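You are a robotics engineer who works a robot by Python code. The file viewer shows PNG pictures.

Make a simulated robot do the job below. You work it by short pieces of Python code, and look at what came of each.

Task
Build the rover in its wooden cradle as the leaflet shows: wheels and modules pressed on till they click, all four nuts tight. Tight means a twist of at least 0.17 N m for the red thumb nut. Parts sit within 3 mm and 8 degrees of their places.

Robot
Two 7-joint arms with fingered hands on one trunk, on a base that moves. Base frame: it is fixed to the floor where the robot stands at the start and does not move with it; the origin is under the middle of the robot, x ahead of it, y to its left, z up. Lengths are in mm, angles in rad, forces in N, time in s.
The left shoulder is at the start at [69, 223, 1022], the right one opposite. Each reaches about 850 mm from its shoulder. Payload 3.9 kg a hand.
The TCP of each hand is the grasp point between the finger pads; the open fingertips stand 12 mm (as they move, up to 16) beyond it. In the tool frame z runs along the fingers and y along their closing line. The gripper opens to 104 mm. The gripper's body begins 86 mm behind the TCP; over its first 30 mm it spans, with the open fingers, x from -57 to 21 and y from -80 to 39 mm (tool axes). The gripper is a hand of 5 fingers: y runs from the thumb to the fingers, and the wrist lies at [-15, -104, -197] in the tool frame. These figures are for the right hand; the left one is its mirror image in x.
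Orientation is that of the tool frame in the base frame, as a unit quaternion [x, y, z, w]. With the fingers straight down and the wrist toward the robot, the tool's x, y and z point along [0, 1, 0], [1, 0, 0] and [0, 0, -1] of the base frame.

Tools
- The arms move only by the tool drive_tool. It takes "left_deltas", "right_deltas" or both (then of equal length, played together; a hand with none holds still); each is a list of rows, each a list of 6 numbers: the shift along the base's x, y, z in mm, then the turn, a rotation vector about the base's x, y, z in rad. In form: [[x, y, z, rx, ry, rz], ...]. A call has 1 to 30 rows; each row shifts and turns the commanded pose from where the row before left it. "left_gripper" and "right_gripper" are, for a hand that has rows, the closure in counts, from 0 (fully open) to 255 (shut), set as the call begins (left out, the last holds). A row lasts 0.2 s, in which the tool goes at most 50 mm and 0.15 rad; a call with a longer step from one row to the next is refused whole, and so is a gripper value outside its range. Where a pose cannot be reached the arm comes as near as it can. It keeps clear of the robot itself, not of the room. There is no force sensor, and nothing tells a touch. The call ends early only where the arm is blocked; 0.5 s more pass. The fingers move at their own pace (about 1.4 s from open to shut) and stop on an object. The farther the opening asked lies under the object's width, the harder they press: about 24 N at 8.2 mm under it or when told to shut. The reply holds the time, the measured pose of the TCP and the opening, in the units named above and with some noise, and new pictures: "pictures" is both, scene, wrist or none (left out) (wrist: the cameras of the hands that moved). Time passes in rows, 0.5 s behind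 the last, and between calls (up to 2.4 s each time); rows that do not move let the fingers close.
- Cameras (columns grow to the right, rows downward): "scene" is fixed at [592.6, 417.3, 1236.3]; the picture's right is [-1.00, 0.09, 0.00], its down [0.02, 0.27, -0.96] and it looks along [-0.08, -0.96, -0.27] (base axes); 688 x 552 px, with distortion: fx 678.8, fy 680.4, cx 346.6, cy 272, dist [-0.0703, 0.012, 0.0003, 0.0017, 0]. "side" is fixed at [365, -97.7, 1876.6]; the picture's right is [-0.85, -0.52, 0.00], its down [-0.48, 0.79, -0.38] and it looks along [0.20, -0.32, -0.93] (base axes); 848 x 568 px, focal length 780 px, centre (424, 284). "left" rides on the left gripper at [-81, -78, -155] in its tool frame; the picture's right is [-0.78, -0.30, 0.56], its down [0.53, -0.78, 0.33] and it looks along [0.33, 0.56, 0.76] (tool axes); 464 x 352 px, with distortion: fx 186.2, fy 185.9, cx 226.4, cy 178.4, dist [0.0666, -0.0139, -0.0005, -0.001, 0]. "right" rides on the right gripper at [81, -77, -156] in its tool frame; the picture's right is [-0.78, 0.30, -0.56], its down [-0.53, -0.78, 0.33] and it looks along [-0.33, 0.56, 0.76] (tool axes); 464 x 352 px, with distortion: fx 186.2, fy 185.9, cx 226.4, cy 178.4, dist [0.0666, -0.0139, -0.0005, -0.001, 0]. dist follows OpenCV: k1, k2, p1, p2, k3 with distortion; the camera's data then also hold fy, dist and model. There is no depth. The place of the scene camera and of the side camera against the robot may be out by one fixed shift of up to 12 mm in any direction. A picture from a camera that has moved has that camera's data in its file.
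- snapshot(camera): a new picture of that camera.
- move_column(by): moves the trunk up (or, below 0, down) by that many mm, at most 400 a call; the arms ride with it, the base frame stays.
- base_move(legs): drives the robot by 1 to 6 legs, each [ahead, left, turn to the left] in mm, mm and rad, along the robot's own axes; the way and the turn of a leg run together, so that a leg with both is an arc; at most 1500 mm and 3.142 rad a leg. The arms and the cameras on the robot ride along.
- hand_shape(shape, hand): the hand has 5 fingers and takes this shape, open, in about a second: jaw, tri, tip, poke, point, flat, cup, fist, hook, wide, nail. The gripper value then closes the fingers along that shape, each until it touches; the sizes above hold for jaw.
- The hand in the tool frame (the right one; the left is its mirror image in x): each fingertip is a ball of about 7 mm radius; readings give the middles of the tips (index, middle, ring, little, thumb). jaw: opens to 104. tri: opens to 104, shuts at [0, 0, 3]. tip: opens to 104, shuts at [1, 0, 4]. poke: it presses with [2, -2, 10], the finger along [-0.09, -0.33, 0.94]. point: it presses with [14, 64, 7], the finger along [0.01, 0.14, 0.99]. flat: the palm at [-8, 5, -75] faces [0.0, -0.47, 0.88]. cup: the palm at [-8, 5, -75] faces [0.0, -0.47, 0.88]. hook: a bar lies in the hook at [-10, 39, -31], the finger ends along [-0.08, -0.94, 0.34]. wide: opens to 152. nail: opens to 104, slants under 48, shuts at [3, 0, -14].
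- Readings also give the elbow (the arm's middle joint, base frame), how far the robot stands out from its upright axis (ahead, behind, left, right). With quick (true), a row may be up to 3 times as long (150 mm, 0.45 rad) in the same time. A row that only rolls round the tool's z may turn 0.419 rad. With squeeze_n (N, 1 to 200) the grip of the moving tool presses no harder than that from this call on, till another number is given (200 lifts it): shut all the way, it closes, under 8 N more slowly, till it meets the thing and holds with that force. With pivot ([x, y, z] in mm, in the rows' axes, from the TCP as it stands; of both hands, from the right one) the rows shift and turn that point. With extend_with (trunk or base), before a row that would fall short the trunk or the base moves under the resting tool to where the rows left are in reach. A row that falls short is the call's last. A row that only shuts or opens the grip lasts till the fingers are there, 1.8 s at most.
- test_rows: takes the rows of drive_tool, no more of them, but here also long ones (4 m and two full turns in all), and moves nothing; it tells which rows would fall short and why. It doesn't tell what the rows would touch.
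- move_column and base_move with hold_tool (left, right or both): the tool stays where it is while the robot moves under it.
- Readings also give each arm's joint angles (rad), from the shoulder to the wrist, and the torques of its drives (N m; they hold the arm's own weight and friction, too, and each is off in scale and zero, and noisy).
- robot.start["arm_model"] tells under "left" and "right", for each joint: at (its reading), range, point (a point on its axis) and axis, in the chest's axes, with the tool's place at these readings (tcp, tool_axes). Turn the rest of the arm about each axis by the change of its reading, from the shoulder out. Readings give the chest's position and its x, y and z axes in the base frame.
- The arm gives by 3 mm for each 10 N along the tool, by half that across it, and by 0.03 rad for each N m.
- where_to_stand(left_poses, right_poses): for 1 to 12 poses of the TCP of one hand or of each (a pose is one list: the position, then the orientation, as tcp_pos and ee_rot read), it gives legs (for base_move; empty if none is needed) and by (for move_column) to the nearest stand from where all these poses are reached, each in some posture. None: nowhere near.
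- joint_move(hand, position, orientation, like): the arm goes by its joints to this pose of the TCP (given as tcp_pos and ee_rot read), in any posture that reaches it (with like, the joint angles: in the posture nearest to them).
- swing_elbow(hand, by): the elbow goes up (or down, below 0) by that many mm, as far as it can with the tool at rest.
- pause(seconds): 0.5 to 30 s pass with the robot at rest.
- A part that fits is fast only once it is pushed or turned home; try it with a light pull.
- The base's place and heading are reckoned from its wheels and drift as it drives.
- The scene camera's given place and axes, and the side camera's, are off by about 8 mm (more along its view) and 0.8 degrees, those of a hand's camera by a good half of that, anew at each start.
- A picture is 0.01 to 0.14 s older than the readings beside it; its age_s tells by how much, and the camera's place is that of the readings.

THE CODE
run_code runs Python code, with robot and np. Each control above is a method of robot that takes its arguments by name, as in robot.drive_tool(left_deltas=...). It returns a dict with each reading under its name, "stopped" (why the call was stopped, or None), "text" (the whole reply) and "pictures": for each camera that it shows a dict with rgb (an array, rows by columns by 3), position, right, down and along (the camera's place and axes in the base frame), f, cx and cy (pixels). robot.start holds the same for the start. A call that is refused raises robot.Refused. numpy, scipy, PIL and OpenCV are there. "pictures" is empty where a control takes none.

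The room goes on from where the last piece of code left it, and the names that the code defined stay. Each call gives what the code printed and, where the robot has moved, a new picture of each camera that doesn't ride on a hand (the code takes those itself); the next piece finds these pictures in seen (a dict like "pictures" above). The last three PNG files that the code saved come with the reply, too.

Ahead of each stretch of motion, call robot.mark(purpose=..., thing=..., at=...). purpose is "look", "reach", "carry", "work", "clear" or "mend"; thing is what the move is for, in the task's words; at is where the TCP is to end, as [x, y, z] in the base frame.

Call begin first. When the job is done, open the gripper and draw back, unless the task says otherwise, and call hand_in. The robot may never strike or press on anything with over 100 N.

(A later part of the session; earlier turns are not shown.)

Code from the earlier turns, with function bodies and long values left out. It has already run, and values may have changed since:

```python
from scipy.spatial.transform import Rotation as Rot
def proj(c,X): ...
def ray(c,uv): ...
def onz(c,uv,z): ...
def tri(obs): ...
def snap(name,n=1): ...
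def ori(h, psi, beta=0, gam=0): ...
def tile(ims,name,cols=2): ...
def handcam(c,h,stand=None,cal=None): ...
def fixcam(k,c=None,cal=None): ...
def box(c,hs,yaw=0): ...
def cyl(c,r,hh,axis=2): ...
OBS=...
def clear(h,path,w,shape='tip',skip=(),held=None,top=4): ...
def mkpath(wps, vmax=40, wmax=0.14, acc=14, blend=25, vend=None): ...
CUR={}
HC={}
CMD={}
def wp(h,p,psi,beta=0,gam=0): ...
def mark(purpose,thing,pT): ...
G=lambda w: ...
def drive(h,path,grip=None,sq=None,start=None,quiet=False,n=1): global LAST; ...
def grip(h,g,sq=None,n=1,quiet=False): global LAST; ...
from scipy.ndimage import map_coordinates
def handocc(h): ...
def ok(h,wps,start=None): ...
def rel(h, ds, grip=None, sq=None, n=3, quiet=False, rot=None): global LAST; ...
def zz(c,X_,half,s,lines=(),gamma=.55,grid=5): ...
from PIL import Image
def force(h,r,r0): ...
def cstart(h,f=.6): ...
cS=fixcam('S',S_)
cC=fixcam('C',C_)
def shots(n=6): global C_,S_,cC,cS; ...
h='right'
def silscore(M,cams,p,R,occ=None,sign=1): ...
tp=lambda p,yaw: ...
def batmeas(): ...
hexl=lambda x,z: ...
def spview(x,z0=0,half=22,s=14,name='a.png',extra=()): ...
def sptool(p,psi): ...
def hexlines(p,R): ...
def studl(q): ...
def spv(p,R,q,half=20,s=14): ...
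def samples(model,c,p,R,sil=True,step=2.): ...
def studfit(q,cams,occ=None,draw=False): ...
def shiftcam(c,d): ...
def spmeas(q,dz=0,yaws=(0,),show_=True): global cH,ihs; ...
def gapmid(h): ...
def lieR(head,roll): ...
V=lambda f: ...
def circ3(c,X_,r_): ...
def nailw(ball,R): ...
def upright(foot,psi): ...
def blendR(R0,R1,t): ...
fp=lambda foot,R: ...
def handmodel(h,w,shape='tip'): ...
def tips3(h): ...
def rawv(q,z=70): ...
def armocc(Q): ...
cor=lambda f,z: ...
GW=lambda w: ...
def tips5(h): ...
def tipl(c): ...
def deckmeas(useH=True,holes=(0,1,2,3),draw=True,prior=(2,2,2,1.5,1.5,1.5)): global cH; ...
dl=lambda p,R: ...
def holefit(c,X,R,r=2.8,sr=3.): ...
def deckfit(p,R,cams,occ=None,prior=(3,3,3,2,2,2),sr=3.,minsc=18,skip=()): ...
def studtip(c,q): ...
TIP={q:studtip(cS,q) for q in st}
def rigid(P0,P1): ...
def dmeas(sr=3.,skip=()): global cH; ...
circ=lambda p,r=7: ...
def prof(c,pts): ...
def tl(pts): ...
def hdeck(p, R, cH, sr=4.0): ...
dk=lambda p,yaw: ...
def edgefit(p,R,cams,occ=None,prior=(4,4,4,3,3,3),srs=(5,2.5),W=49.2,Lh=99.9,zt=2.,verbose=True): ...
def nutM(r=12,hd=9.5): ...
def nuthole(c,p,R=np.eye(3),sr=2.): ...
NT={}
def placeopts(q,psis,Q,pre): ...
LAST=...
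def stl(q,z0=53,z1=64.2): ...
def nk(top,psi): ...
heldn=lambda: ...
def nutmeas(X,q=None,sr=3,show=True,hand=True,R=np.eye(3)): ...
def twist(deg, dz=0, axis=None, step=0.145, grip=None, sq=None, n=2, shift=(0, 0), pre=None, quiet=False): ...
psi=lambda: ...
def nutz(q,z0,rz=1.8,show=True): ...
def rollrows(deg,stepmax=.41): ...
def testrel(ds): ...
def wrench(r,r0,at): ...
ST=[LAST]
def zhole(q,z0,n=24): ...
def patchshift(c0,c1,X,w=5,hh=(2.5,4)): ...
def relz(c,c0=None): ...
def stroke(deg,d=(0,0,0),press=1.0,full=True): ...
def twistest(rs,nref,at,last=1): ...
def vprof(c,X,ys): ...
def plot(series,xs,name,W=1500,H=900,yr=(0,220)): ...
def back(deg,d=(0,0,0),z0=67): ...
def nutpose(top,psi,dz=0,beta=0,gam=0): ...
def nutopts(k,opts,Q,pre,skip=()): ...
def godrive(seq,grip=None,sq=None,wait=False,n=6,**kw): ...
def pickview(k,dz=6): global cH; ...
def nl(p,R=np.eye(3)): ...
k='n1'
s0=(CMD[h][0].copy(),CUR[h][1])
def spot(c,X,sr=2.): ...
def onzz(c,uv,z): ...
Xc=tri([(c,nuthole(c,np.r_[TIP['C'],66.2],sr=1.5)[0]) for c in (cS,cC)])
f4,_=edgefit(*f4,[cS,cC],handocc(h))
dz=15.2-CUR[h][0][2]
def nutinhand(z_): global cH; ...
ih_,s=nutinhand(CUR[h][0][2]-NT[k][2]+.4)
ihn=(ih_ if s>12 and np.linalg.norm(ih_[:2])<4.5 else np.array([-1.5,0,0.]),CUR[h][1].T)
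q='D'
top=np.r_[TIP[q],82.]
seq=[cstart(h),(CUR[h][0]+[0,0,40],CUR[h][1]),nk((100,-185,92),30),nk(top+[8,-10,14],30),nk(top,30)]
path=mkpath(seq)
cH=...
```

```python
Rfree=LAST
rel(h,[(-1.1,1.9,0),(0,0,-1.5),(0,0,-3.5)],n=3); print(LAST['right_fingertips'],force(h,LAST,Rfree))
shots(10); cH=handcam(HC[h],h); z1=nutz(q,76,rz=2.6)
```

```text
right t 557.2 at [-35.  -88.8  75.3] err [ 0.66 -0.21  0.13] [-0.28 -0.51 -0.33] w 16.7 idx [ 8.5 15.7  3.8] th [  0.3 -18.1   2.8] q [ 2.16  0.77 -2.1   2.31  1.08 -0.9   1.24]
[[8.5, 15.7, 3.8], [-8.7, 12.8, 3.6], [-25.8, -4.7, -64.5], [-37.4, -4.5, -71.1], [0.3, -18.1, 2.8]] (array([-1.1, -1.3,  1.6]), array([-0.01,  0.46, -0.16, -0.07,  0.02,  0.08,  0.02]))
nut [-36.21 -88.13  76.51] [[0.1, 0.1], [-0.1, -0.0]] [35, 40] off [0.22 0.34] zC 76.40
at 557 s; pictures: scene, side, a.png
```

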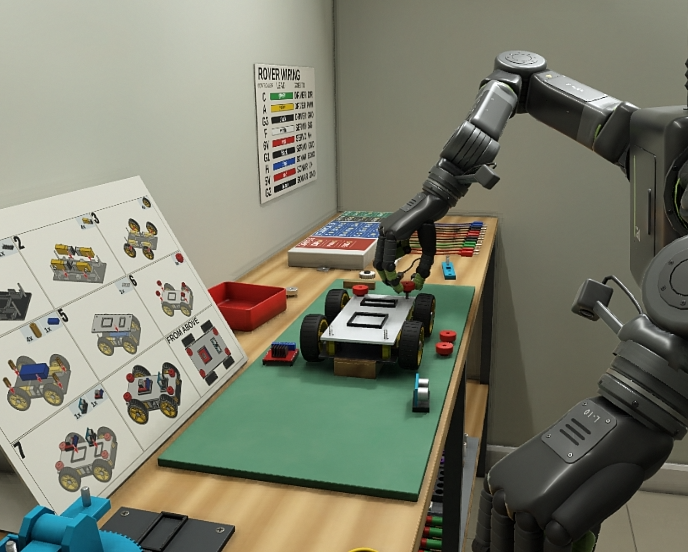

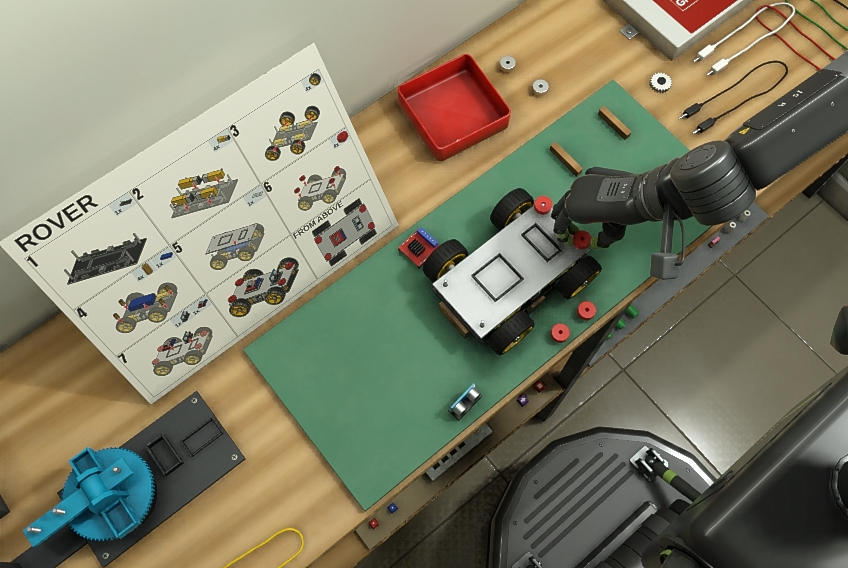

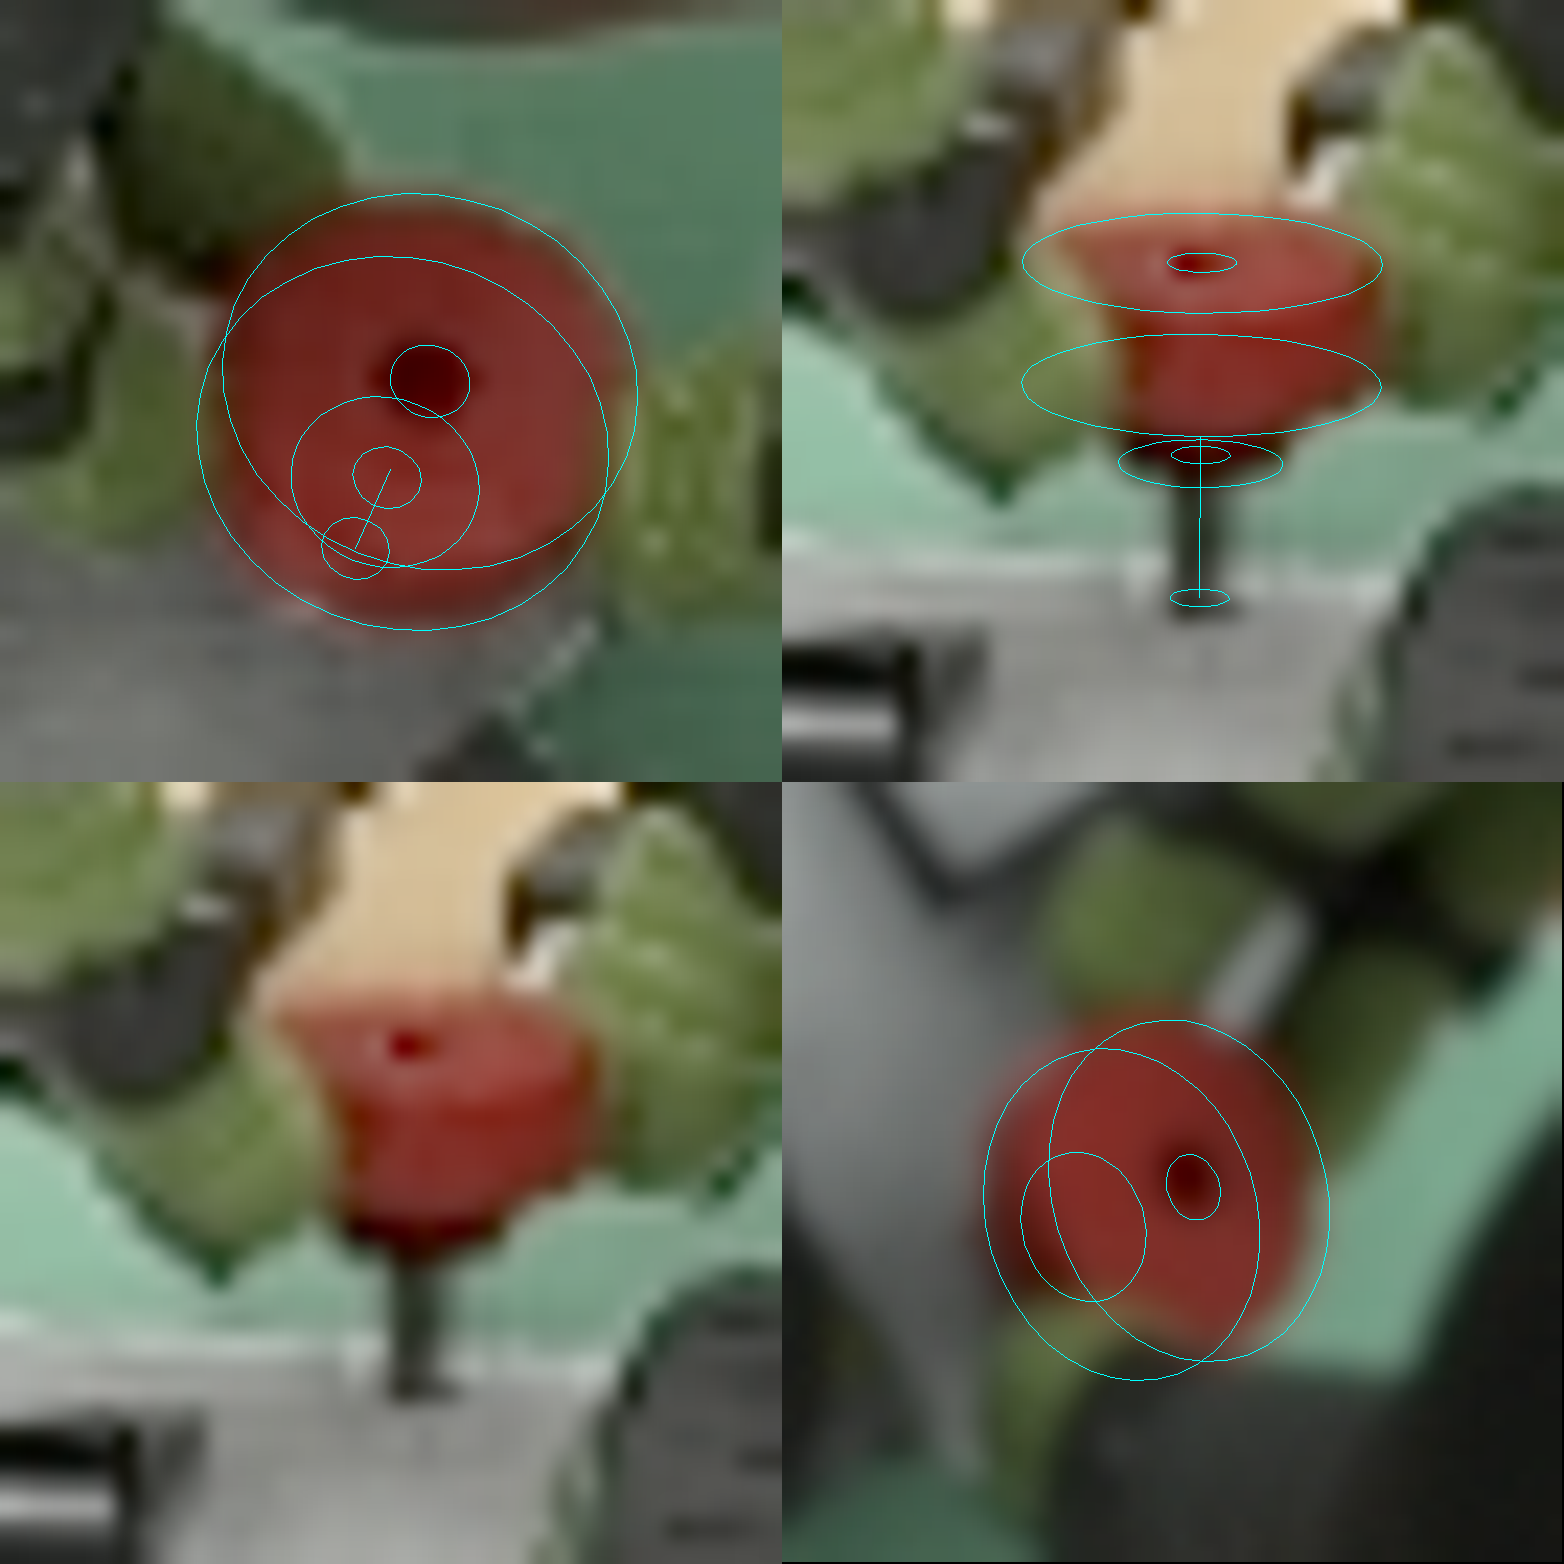

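```python
TH=np.array([.6,-59,1.4])
def thumbpose(pt,ps,gam=7):
    R=ori(h,ps,0,gam); return np.array(pt,float)-R@TH,R
rel(h,[(0,0,-3.2)],n=1)
OBS.pop('n1'); OBS['nD']=cyl((*TIP[q],62.2),12.2,7)
hovT=thumbpose((TIP[q][0],TIP[q][1]-8,69.2+8+3.5),30)
s0=cstart(h); seq=[s0,(s0[0]+[0,0,16],s0[1]),(hovT[0]+[0,0,3],hovT[1]),hovT]
path=[(s0[0]+[0,0,.3],s0[1])]+mkpath(seq,vmax=25)
print(len(path),[clear(h,[w],wd,'tri',top=1)[0] for w,wd in zip(path,(35,50,65,80,95,103,103,103,103))])
if ok(h,path,start=s0):
    mark('reach','red thumb nut',hovT[0])
    drive(h,path,grip=0,sq=200,start=s0,n=4); print(LAST['right_fingertips'][4]); Rfree=LAST
    shots(12); cH=handcam(HC[h],h); z1=nutz(q,69.2,show=False); X=np.r_[TIP[q],z1]
    tile([zz(cS,X+[0,0,3],20,20,lines=nl(X)+tipl(cS),gamma=.7,grid=0),zz(cC,X+[0,0,3],20,20,lines=nl(X)+tipl(cC),gamma=.7,grid=0),zz(cH,X,33,12,lines=nl(X)+tipl(cH),gamma=.7,grid=0)],'a.png'); print(tips5(h)[4])
```

```text
right t 557.9 at [-35.3 -88.3  72.3] err [0.38 0.33 0.36] [-0.26 -0.49 -0.2 ] w 16.1 idx [ 8.9 15.9  3.9] th [ -0.1 -16.6   2.9] q [ 2.15  0.77 -2.1   2.31  1.07 -0.9   1.25]
6 [(3.6, 'nD', 'tip', 0), (14.4, 'nD', 'tip', 0), (12.0, 'nD', 'tip', 0), (7.8, 'nD', 'tip', 0), (6.5, 'nD', 'tip', 0), (2.9, 'nD', 'tip', 0)]
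right t 561.2 at [ 14.4 -69.   88.6] err [-0.08 -1.19 -0.63] [-0.2   0.15  0.23] w 103.7 idx [ 8.8 57.8  3. ] th [  0.5 -59.8   1.5] q [ 2.12  0.73 -2.07  2.19  0.99 -0.82  1.24]
[0.5, -59.8, 1.5]
nut [-36.23 -88.29  69.91] [[0.0, 0.0], [-0.1, -0.0]] [44, 45] off [0.2  0.18] zC 69.86
[-37.04 -98.38  80.1 ]
at 561 s; pictures: scene, side, a.png
```

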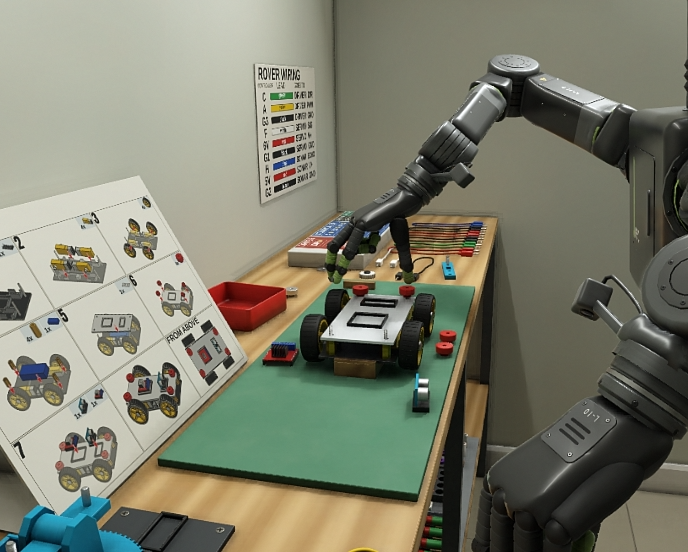

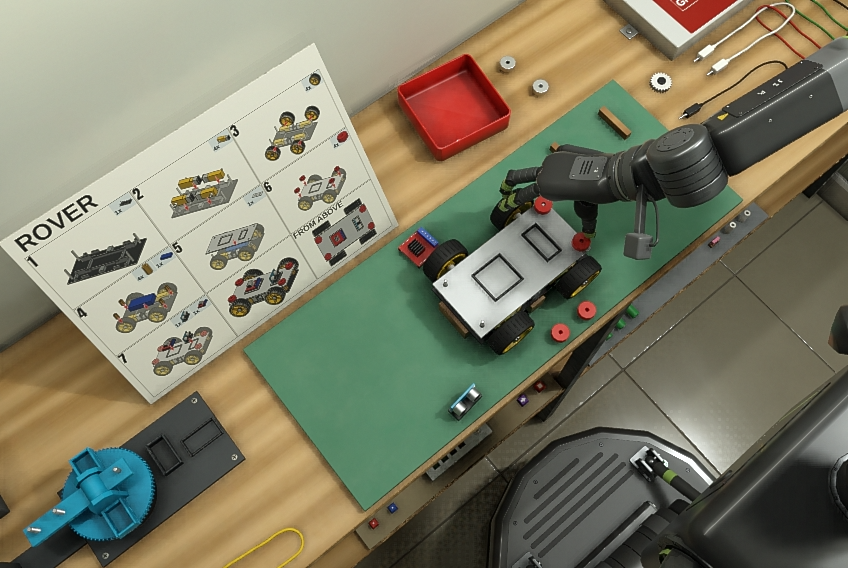

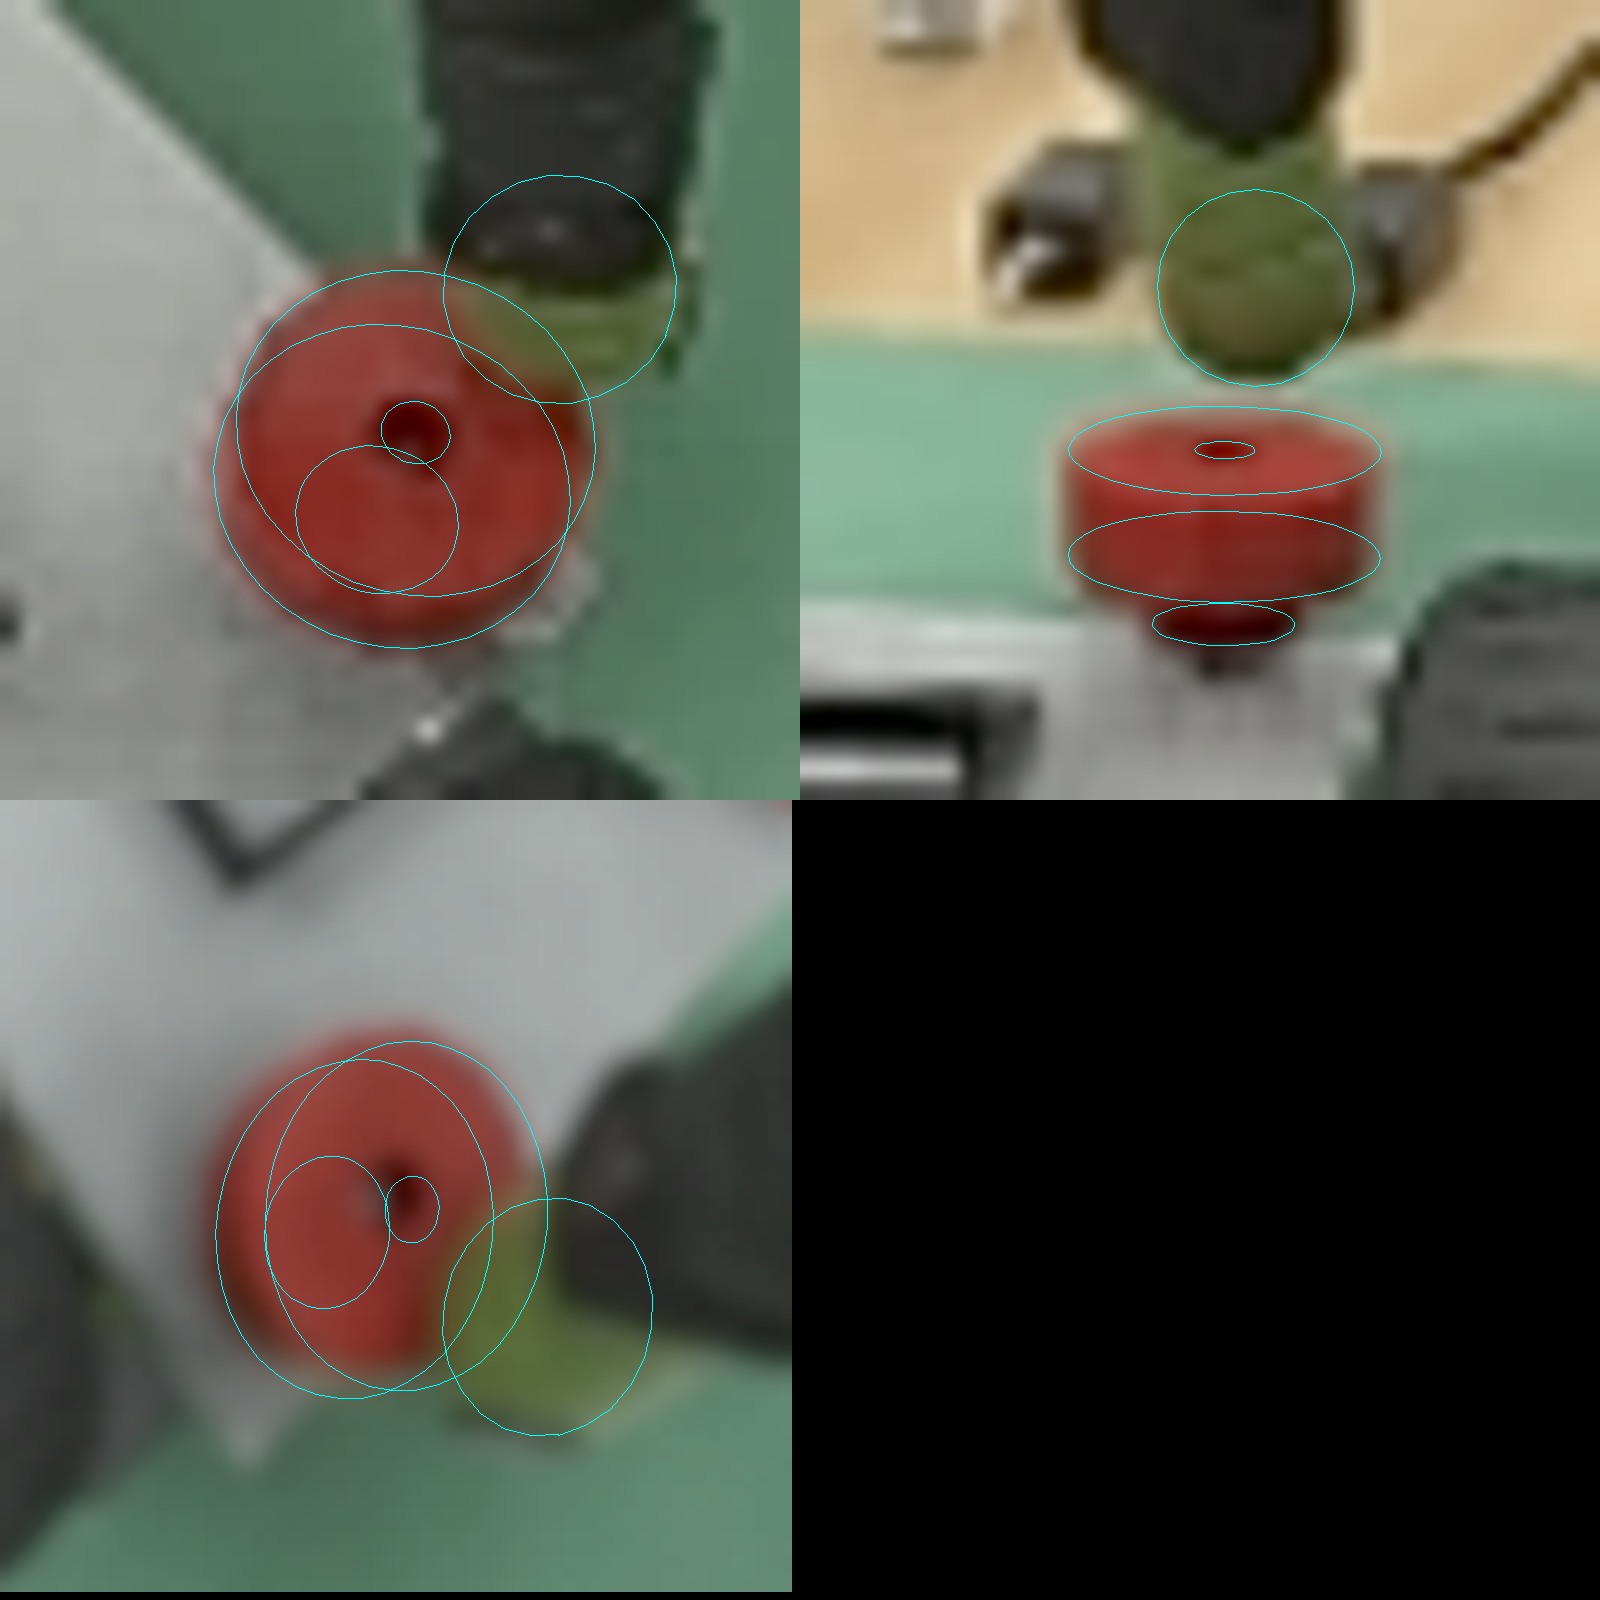

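```python
def crankrows(turns,a0=-90,r=8,per=10,sink=.8):
    n=int(round(turns*per)); a=np.radians(a0)-2*np.pi*np.arange(n+1)/per; P=np.c_[r*np.cos(a),r*np.sin(a),-sink*np.arange(n+1)/per]; return [tuple(x) for x in np.diff(P,axis=0)]
mark('work','red thumb nut',CUR[h][0]+[.5,2.2,-7.5])
Cs=cC; ZI=[cC]
rel(h,[(.5,2.2,-2.5),(0,0,-3.3)]+crankrows(2),n=4); print(LAST['right_fingertips'][4],force(h,LAST,Rfree),tips5(h)[4].round(1))
shots(12); cH=handcam(HC[h],h); z2=nutz(q,68.6,show=False); X=np.r_[TIP[q],z1]
tile([zz(cS,X+[0,0,3],20,20,lines=nl(X)+tipl(cS),gamma=.7,grid=0),zz(cC,X+[0,0,3],20,20,lines=nl(X)+tipl(cC),gamma=.7,grid=0),zz(cH,X,33,12,lines=nl(X)+tipl(cH),gamma=.7,grid=0)],'a.png')
```

```text
right t 566.1 at [ 14.2 -62.2  85.7] err [-0.76  3.44  3.84] [-0.04  0.51 -0.28] w 93.4 idx [ 8.8 57.8  3. ] th [  3.9 -51.6   3.1] q [ 2.1   0.72 -2.06  2.18  0.99 -0.83  1.25]
[3.9, -51.6, 3.1] (array([-0.4, -2. , -6.4]), array([ 0.14, -0.55, -0.03,  0.3 , -0.1 , -0.03, -0.26])) [-32.  -84.   76.8]
nut [-37.61 -86.75  70.5 ] [[-0.3, -0.3], [0.4, 0.1]] [35, 33] off [-1.18  1.72] zC 70.02
at 570 s; pictures: scene, side, a.png
```

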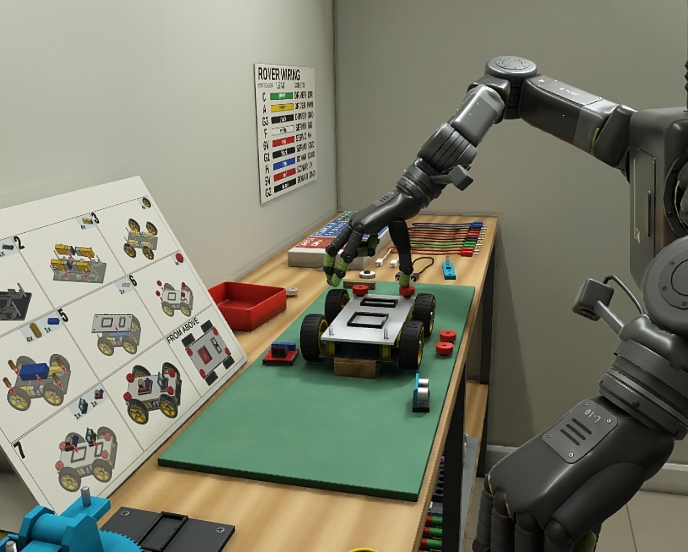

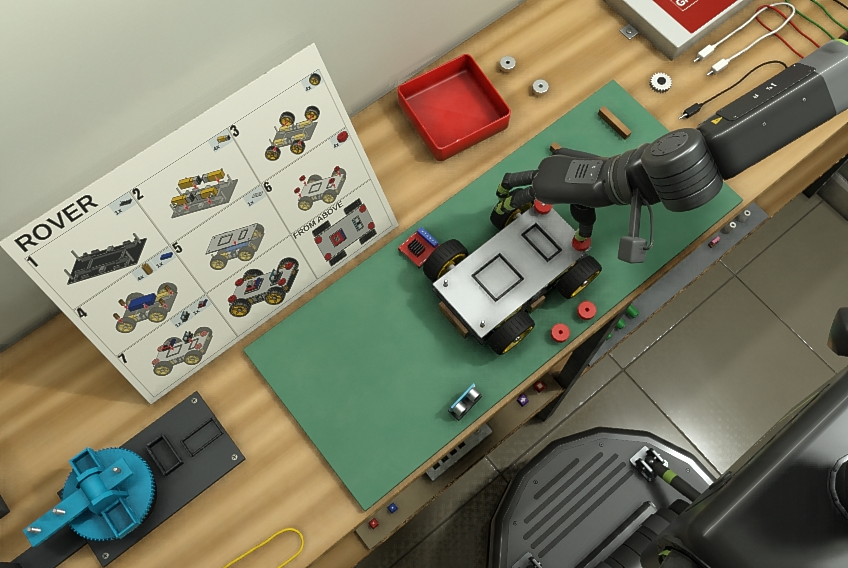

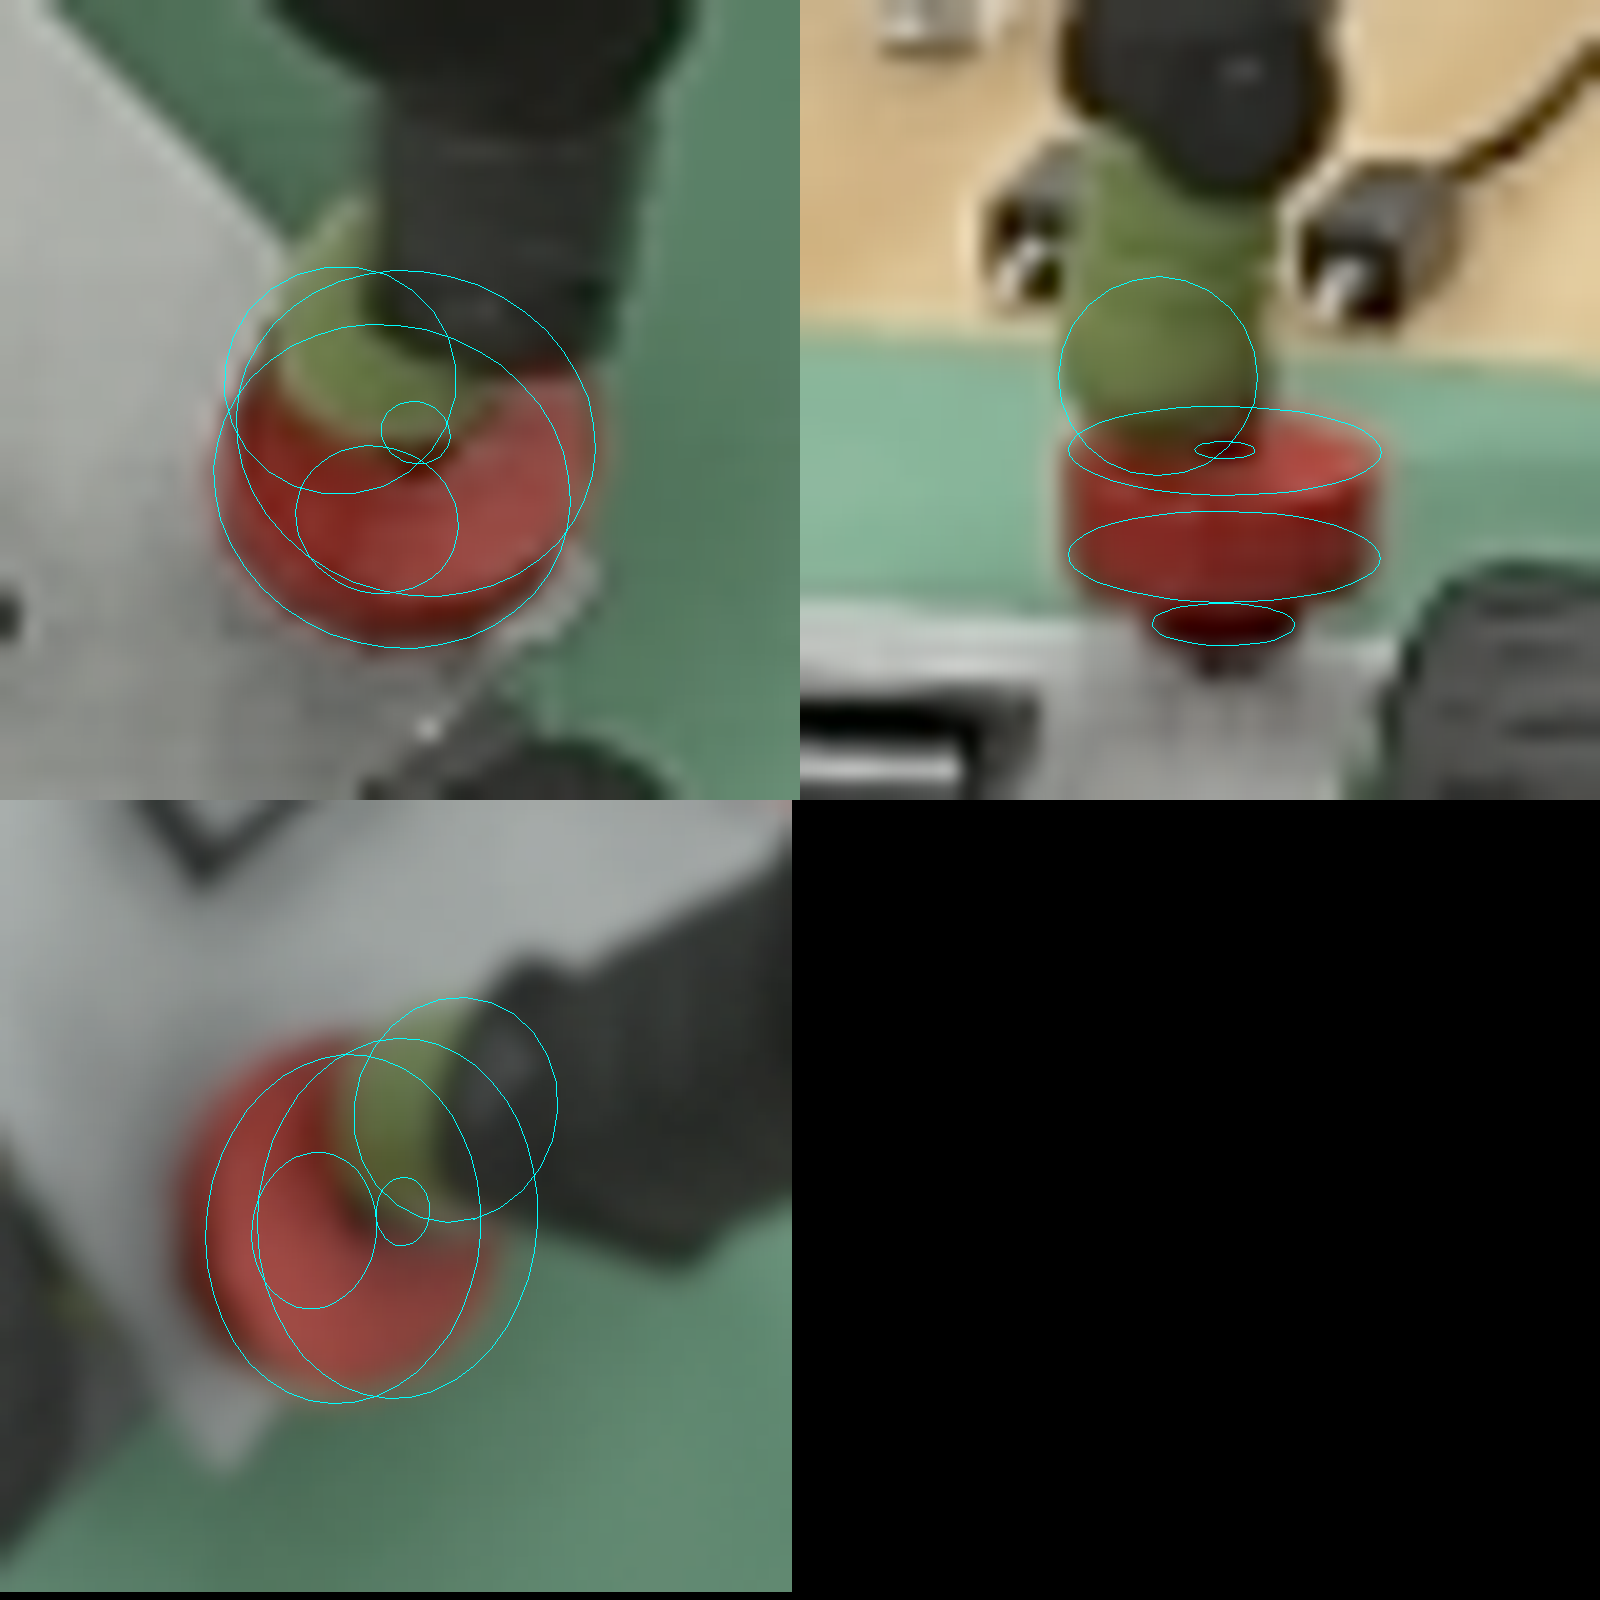

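```python
s0=(CMD[h][0].copy(),CUR[h][1]); w1=wp(h,(*TIP[q],69.9+14),30)
seq=[s0,(s0[0]+[0,0,13],s0[1]),(np.r_[TIP[q]+[8,4],92],w1[1]),w1]; path=mkpath(seq,vmax=20)
print(len(path))
mark('mend','red thumb nut',w1[0])
path=[(s0[0]+[0,0,7],s0[1])]+path[1:]
drive(h,path,grip=G(14),sq=200,start=s0,n=4); print(LAST['right_fingertips']); Rfree=LAST
shots(12); cH=handcam(HC[h],h); z1=nutz(q,69.8,show=False); X=np.r_[TIP[q],z1]
tile([zz(cS,X+[0,0,3],20,20,lines=nl(X)+tipl(cS),gamma=.7,grid=0),zz(cC,X+[0,0,3],20,20,lines=nl(X)+tipl(cC),gamma=.7,grid=0),zz(cH,X,33,12,lines=nl(X)+tipl(cH),gamma=.7,grid=0)],'a.png')
```

```text
5
right t 571.8 at [-34.9 -90.3  83.3] err [ 1.54 -1.87 -0.65] [ 0.07 -0.45  0.47] w 20.3 idx [ 7.7 15.5  3.2] th [  0.5 -13.4   2.6] q [ 2.18  0.78 -2.09  2.3   1.12 -0.89  1.2 ]
[[7.7, 15.5, 3.2], [-9.2, 15.5, 2.6], [-25.4, -6.8, -56.9], [-35.7, -7.6, -62.9], [0.5, -13.4, 2.6]]
nut [-36.41 -88.5   69.83] [[-0.1, -0.1], [0.1, 0.0]] [47, 42] off [ 0.01 -0.03] zC 69.88
at 572 s; pictures: scene, side, a.png
```

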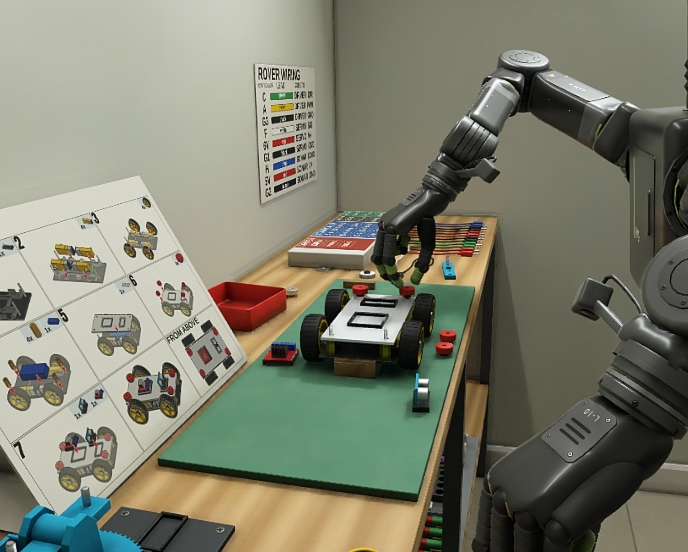

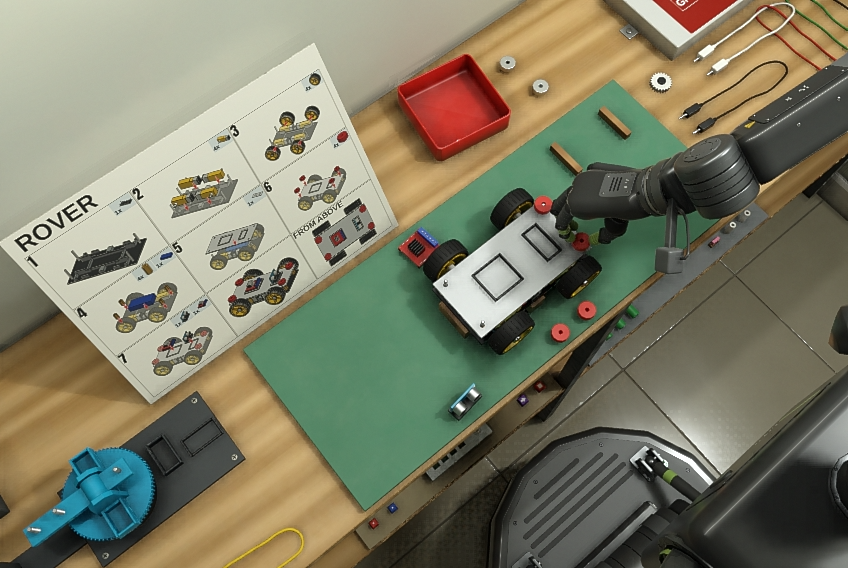

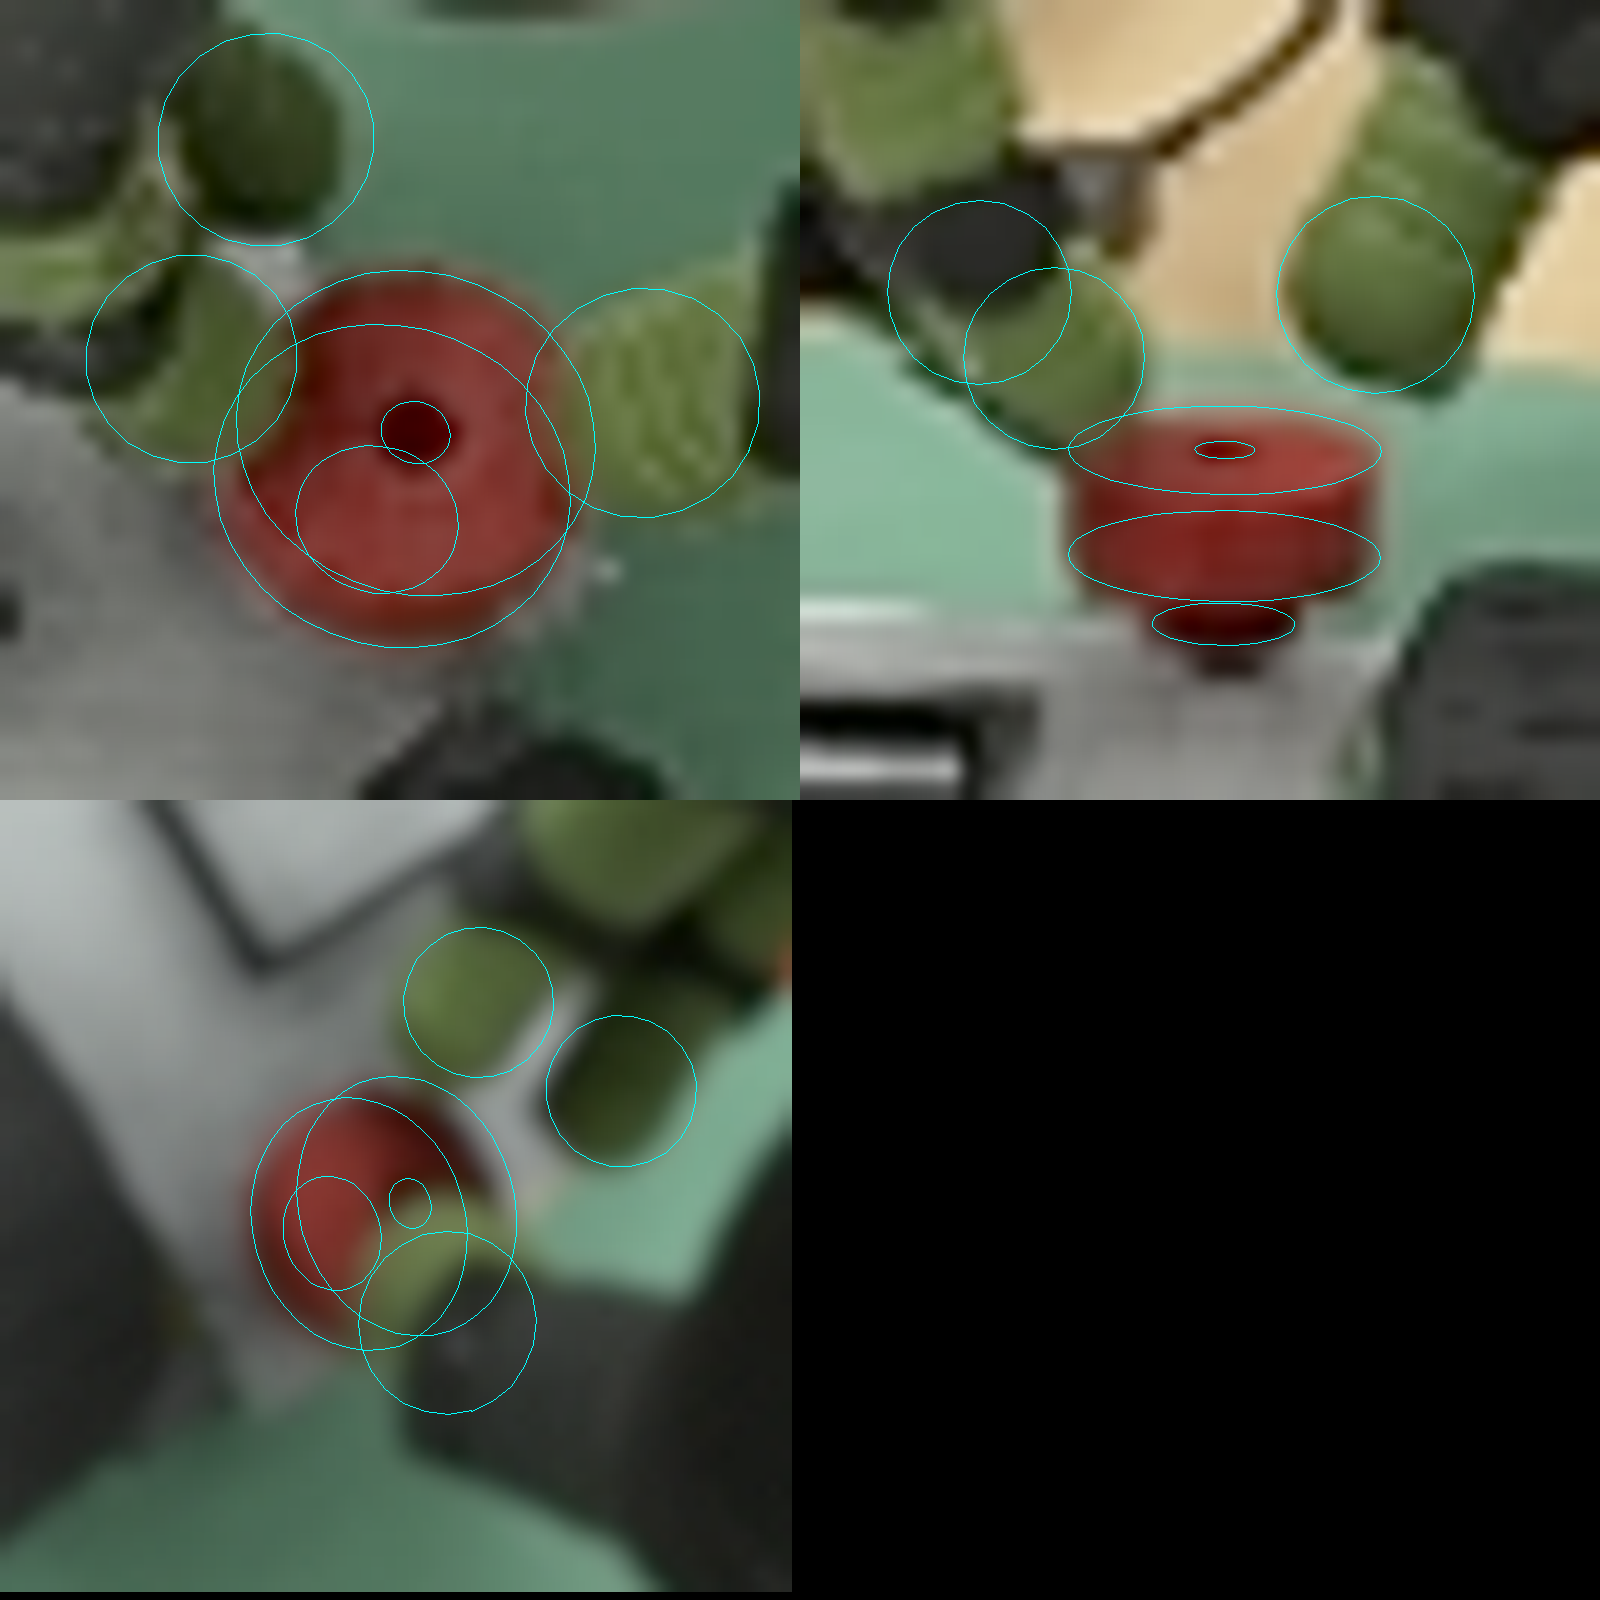

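```python
mark('work','red thumb nut',np.r_[TIP[q],76.9])
dz=69.9+7-CUR[h][0][2]; ZI=[cC]
rel(h,[(-1.2,1.5,0),(0,0,dz*.6),(0,0,dz*.4)]+rollrows(-100,.36),grip=G(9),sq=200,n=2); print(psi(),LAST['right_fingertips'],LAST['right_joint torques'])
def spin(deg,down=7,sink=None,d=(0,0),first=None):
    sink=.8*deg/360 if sink is None else sink
    return [(0,0,down)]+rollrows(first or deg,.41)+[(d[0],d[1],-down-sink)]+rollrows(-deg,.41)
ds=spin(246); print(len(ds),testrel(ds))
```

```text
right t 574.2 at [-35.9 -87.2  79.9] err [ 1.72 -0.26  2.33] [-0.48 -0.59  0.42] w 10.8 idx [ 7.2 11.   3.8] th [  0.3 -12.2   3.3] q [ 2.11  0.23 -2.01  1.95  1.66 -1.74  2.81]
-69.57356566638978 [[7.2, 11.0, 3.8], [-9.0, 9.7, 2.2], [-25.4, -6.8, -56.9], [-35.4, -8.8, -61.8], [0.3, -12.2, 3.3]] [10.53, 1.11, 4.12, -0.56, 0.35, -0.25, -0.22]
26 every row is in reach
at 574 s; pictures: scene, side
```

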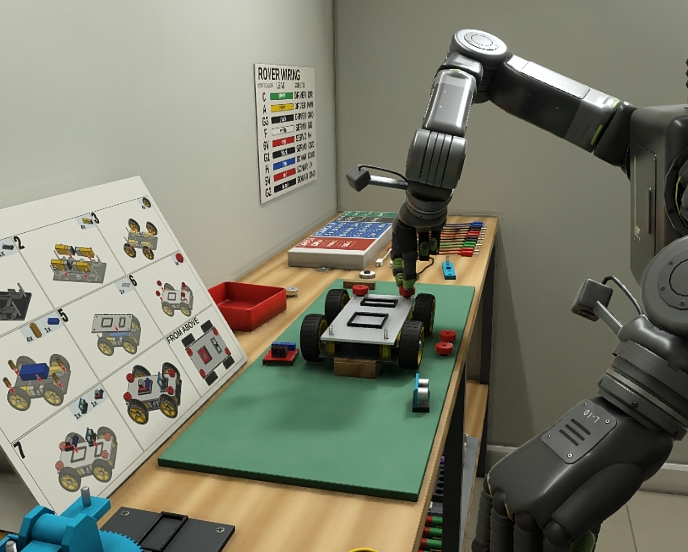

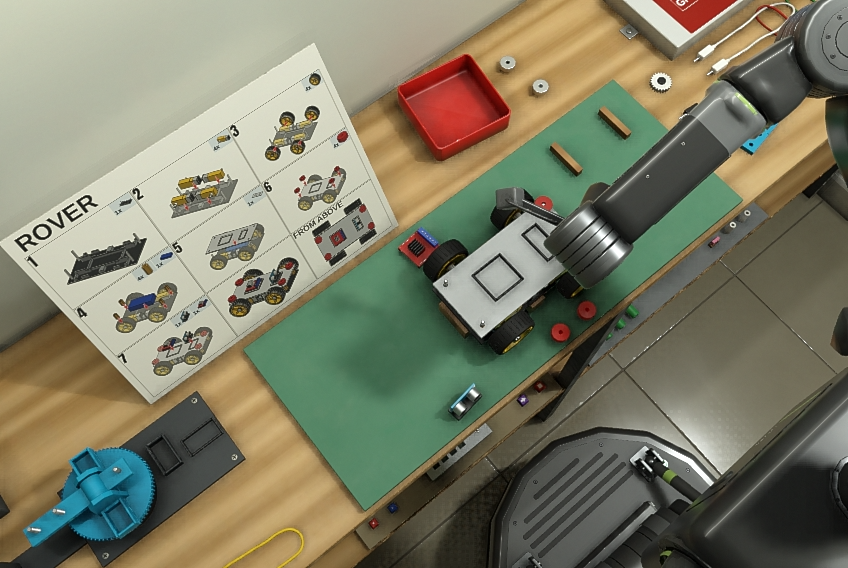

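```python
def nutheight(z0,n=16):
    c=fixcam('C',snap('scene',n)); X=np.r_[TIP[q],z0]; ys=np.arange(-1,9.01,.1); pr=vprof(c,X,ys); g=np.gradient(pr); i=g.argmin()
    k=(g<.5*g[i])&(np.abs(ys-ys[i])<1.5); e=(g*ys*k).sum()/(g*k).sum(); el=np.arctan2(c['position'][2]-z0,np.linalg.norm(c['position'][:2]-X[:2]))
    ZI.append(c); return round(z0-(e-11.6*np.tan(el)),2)
ZI=[]; print('first',[round(69.9-0,2)])
rel(h,[(0,0,7.5)]+rollrows(246,.41),n=1); print(psi()); za=nutheight(69.7); print('z',za)
def cycle(deg=246,down=7.5,d=(0,0),sink=.55):
    rel(h,[(d[0],d[1],-down-sink)]+rollrows(-deg,.41)+[(0,0,down)]+rollrows(deg,.41),n=1)
cycle(); zb=nutheight(69.2); print('z',zb,psi())
X=np.r_[TIP[q],69.9]
tile([zz(c,X-[0,0,2],20,20,lines=nl(X),gamma=.7,grid=0) for c in ZI],'a.png')
```

```text
first [69.9]
right t 577.7 at [-35.9 -87.   84.9] err [ 1.71 -0.02 -0.14] [0.36 0.72 0.35] w 8.8 idx [ 7.2 11.   3.8] th [  0.7 -12.9   2.9] q [ 1.76  0.44 -1.65  1.5   2.25 -1.79 -1.96]
176.330689481003
z 73.87
right t 583.9 at [-36.4 -86.6  85. ] err [1.19 0.41 0.49] [0.42 0.54 0.54] w 9.2 idx [ 7.2 11.   3.8] th [  0.7 -12.9   2.9] q [ 1.79  0.44 -1.7   1.5   2.28 -1.76 -1.99]
z 73.29 176.52078127483864
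at 584 s; pictures: scene, side, a.png
```

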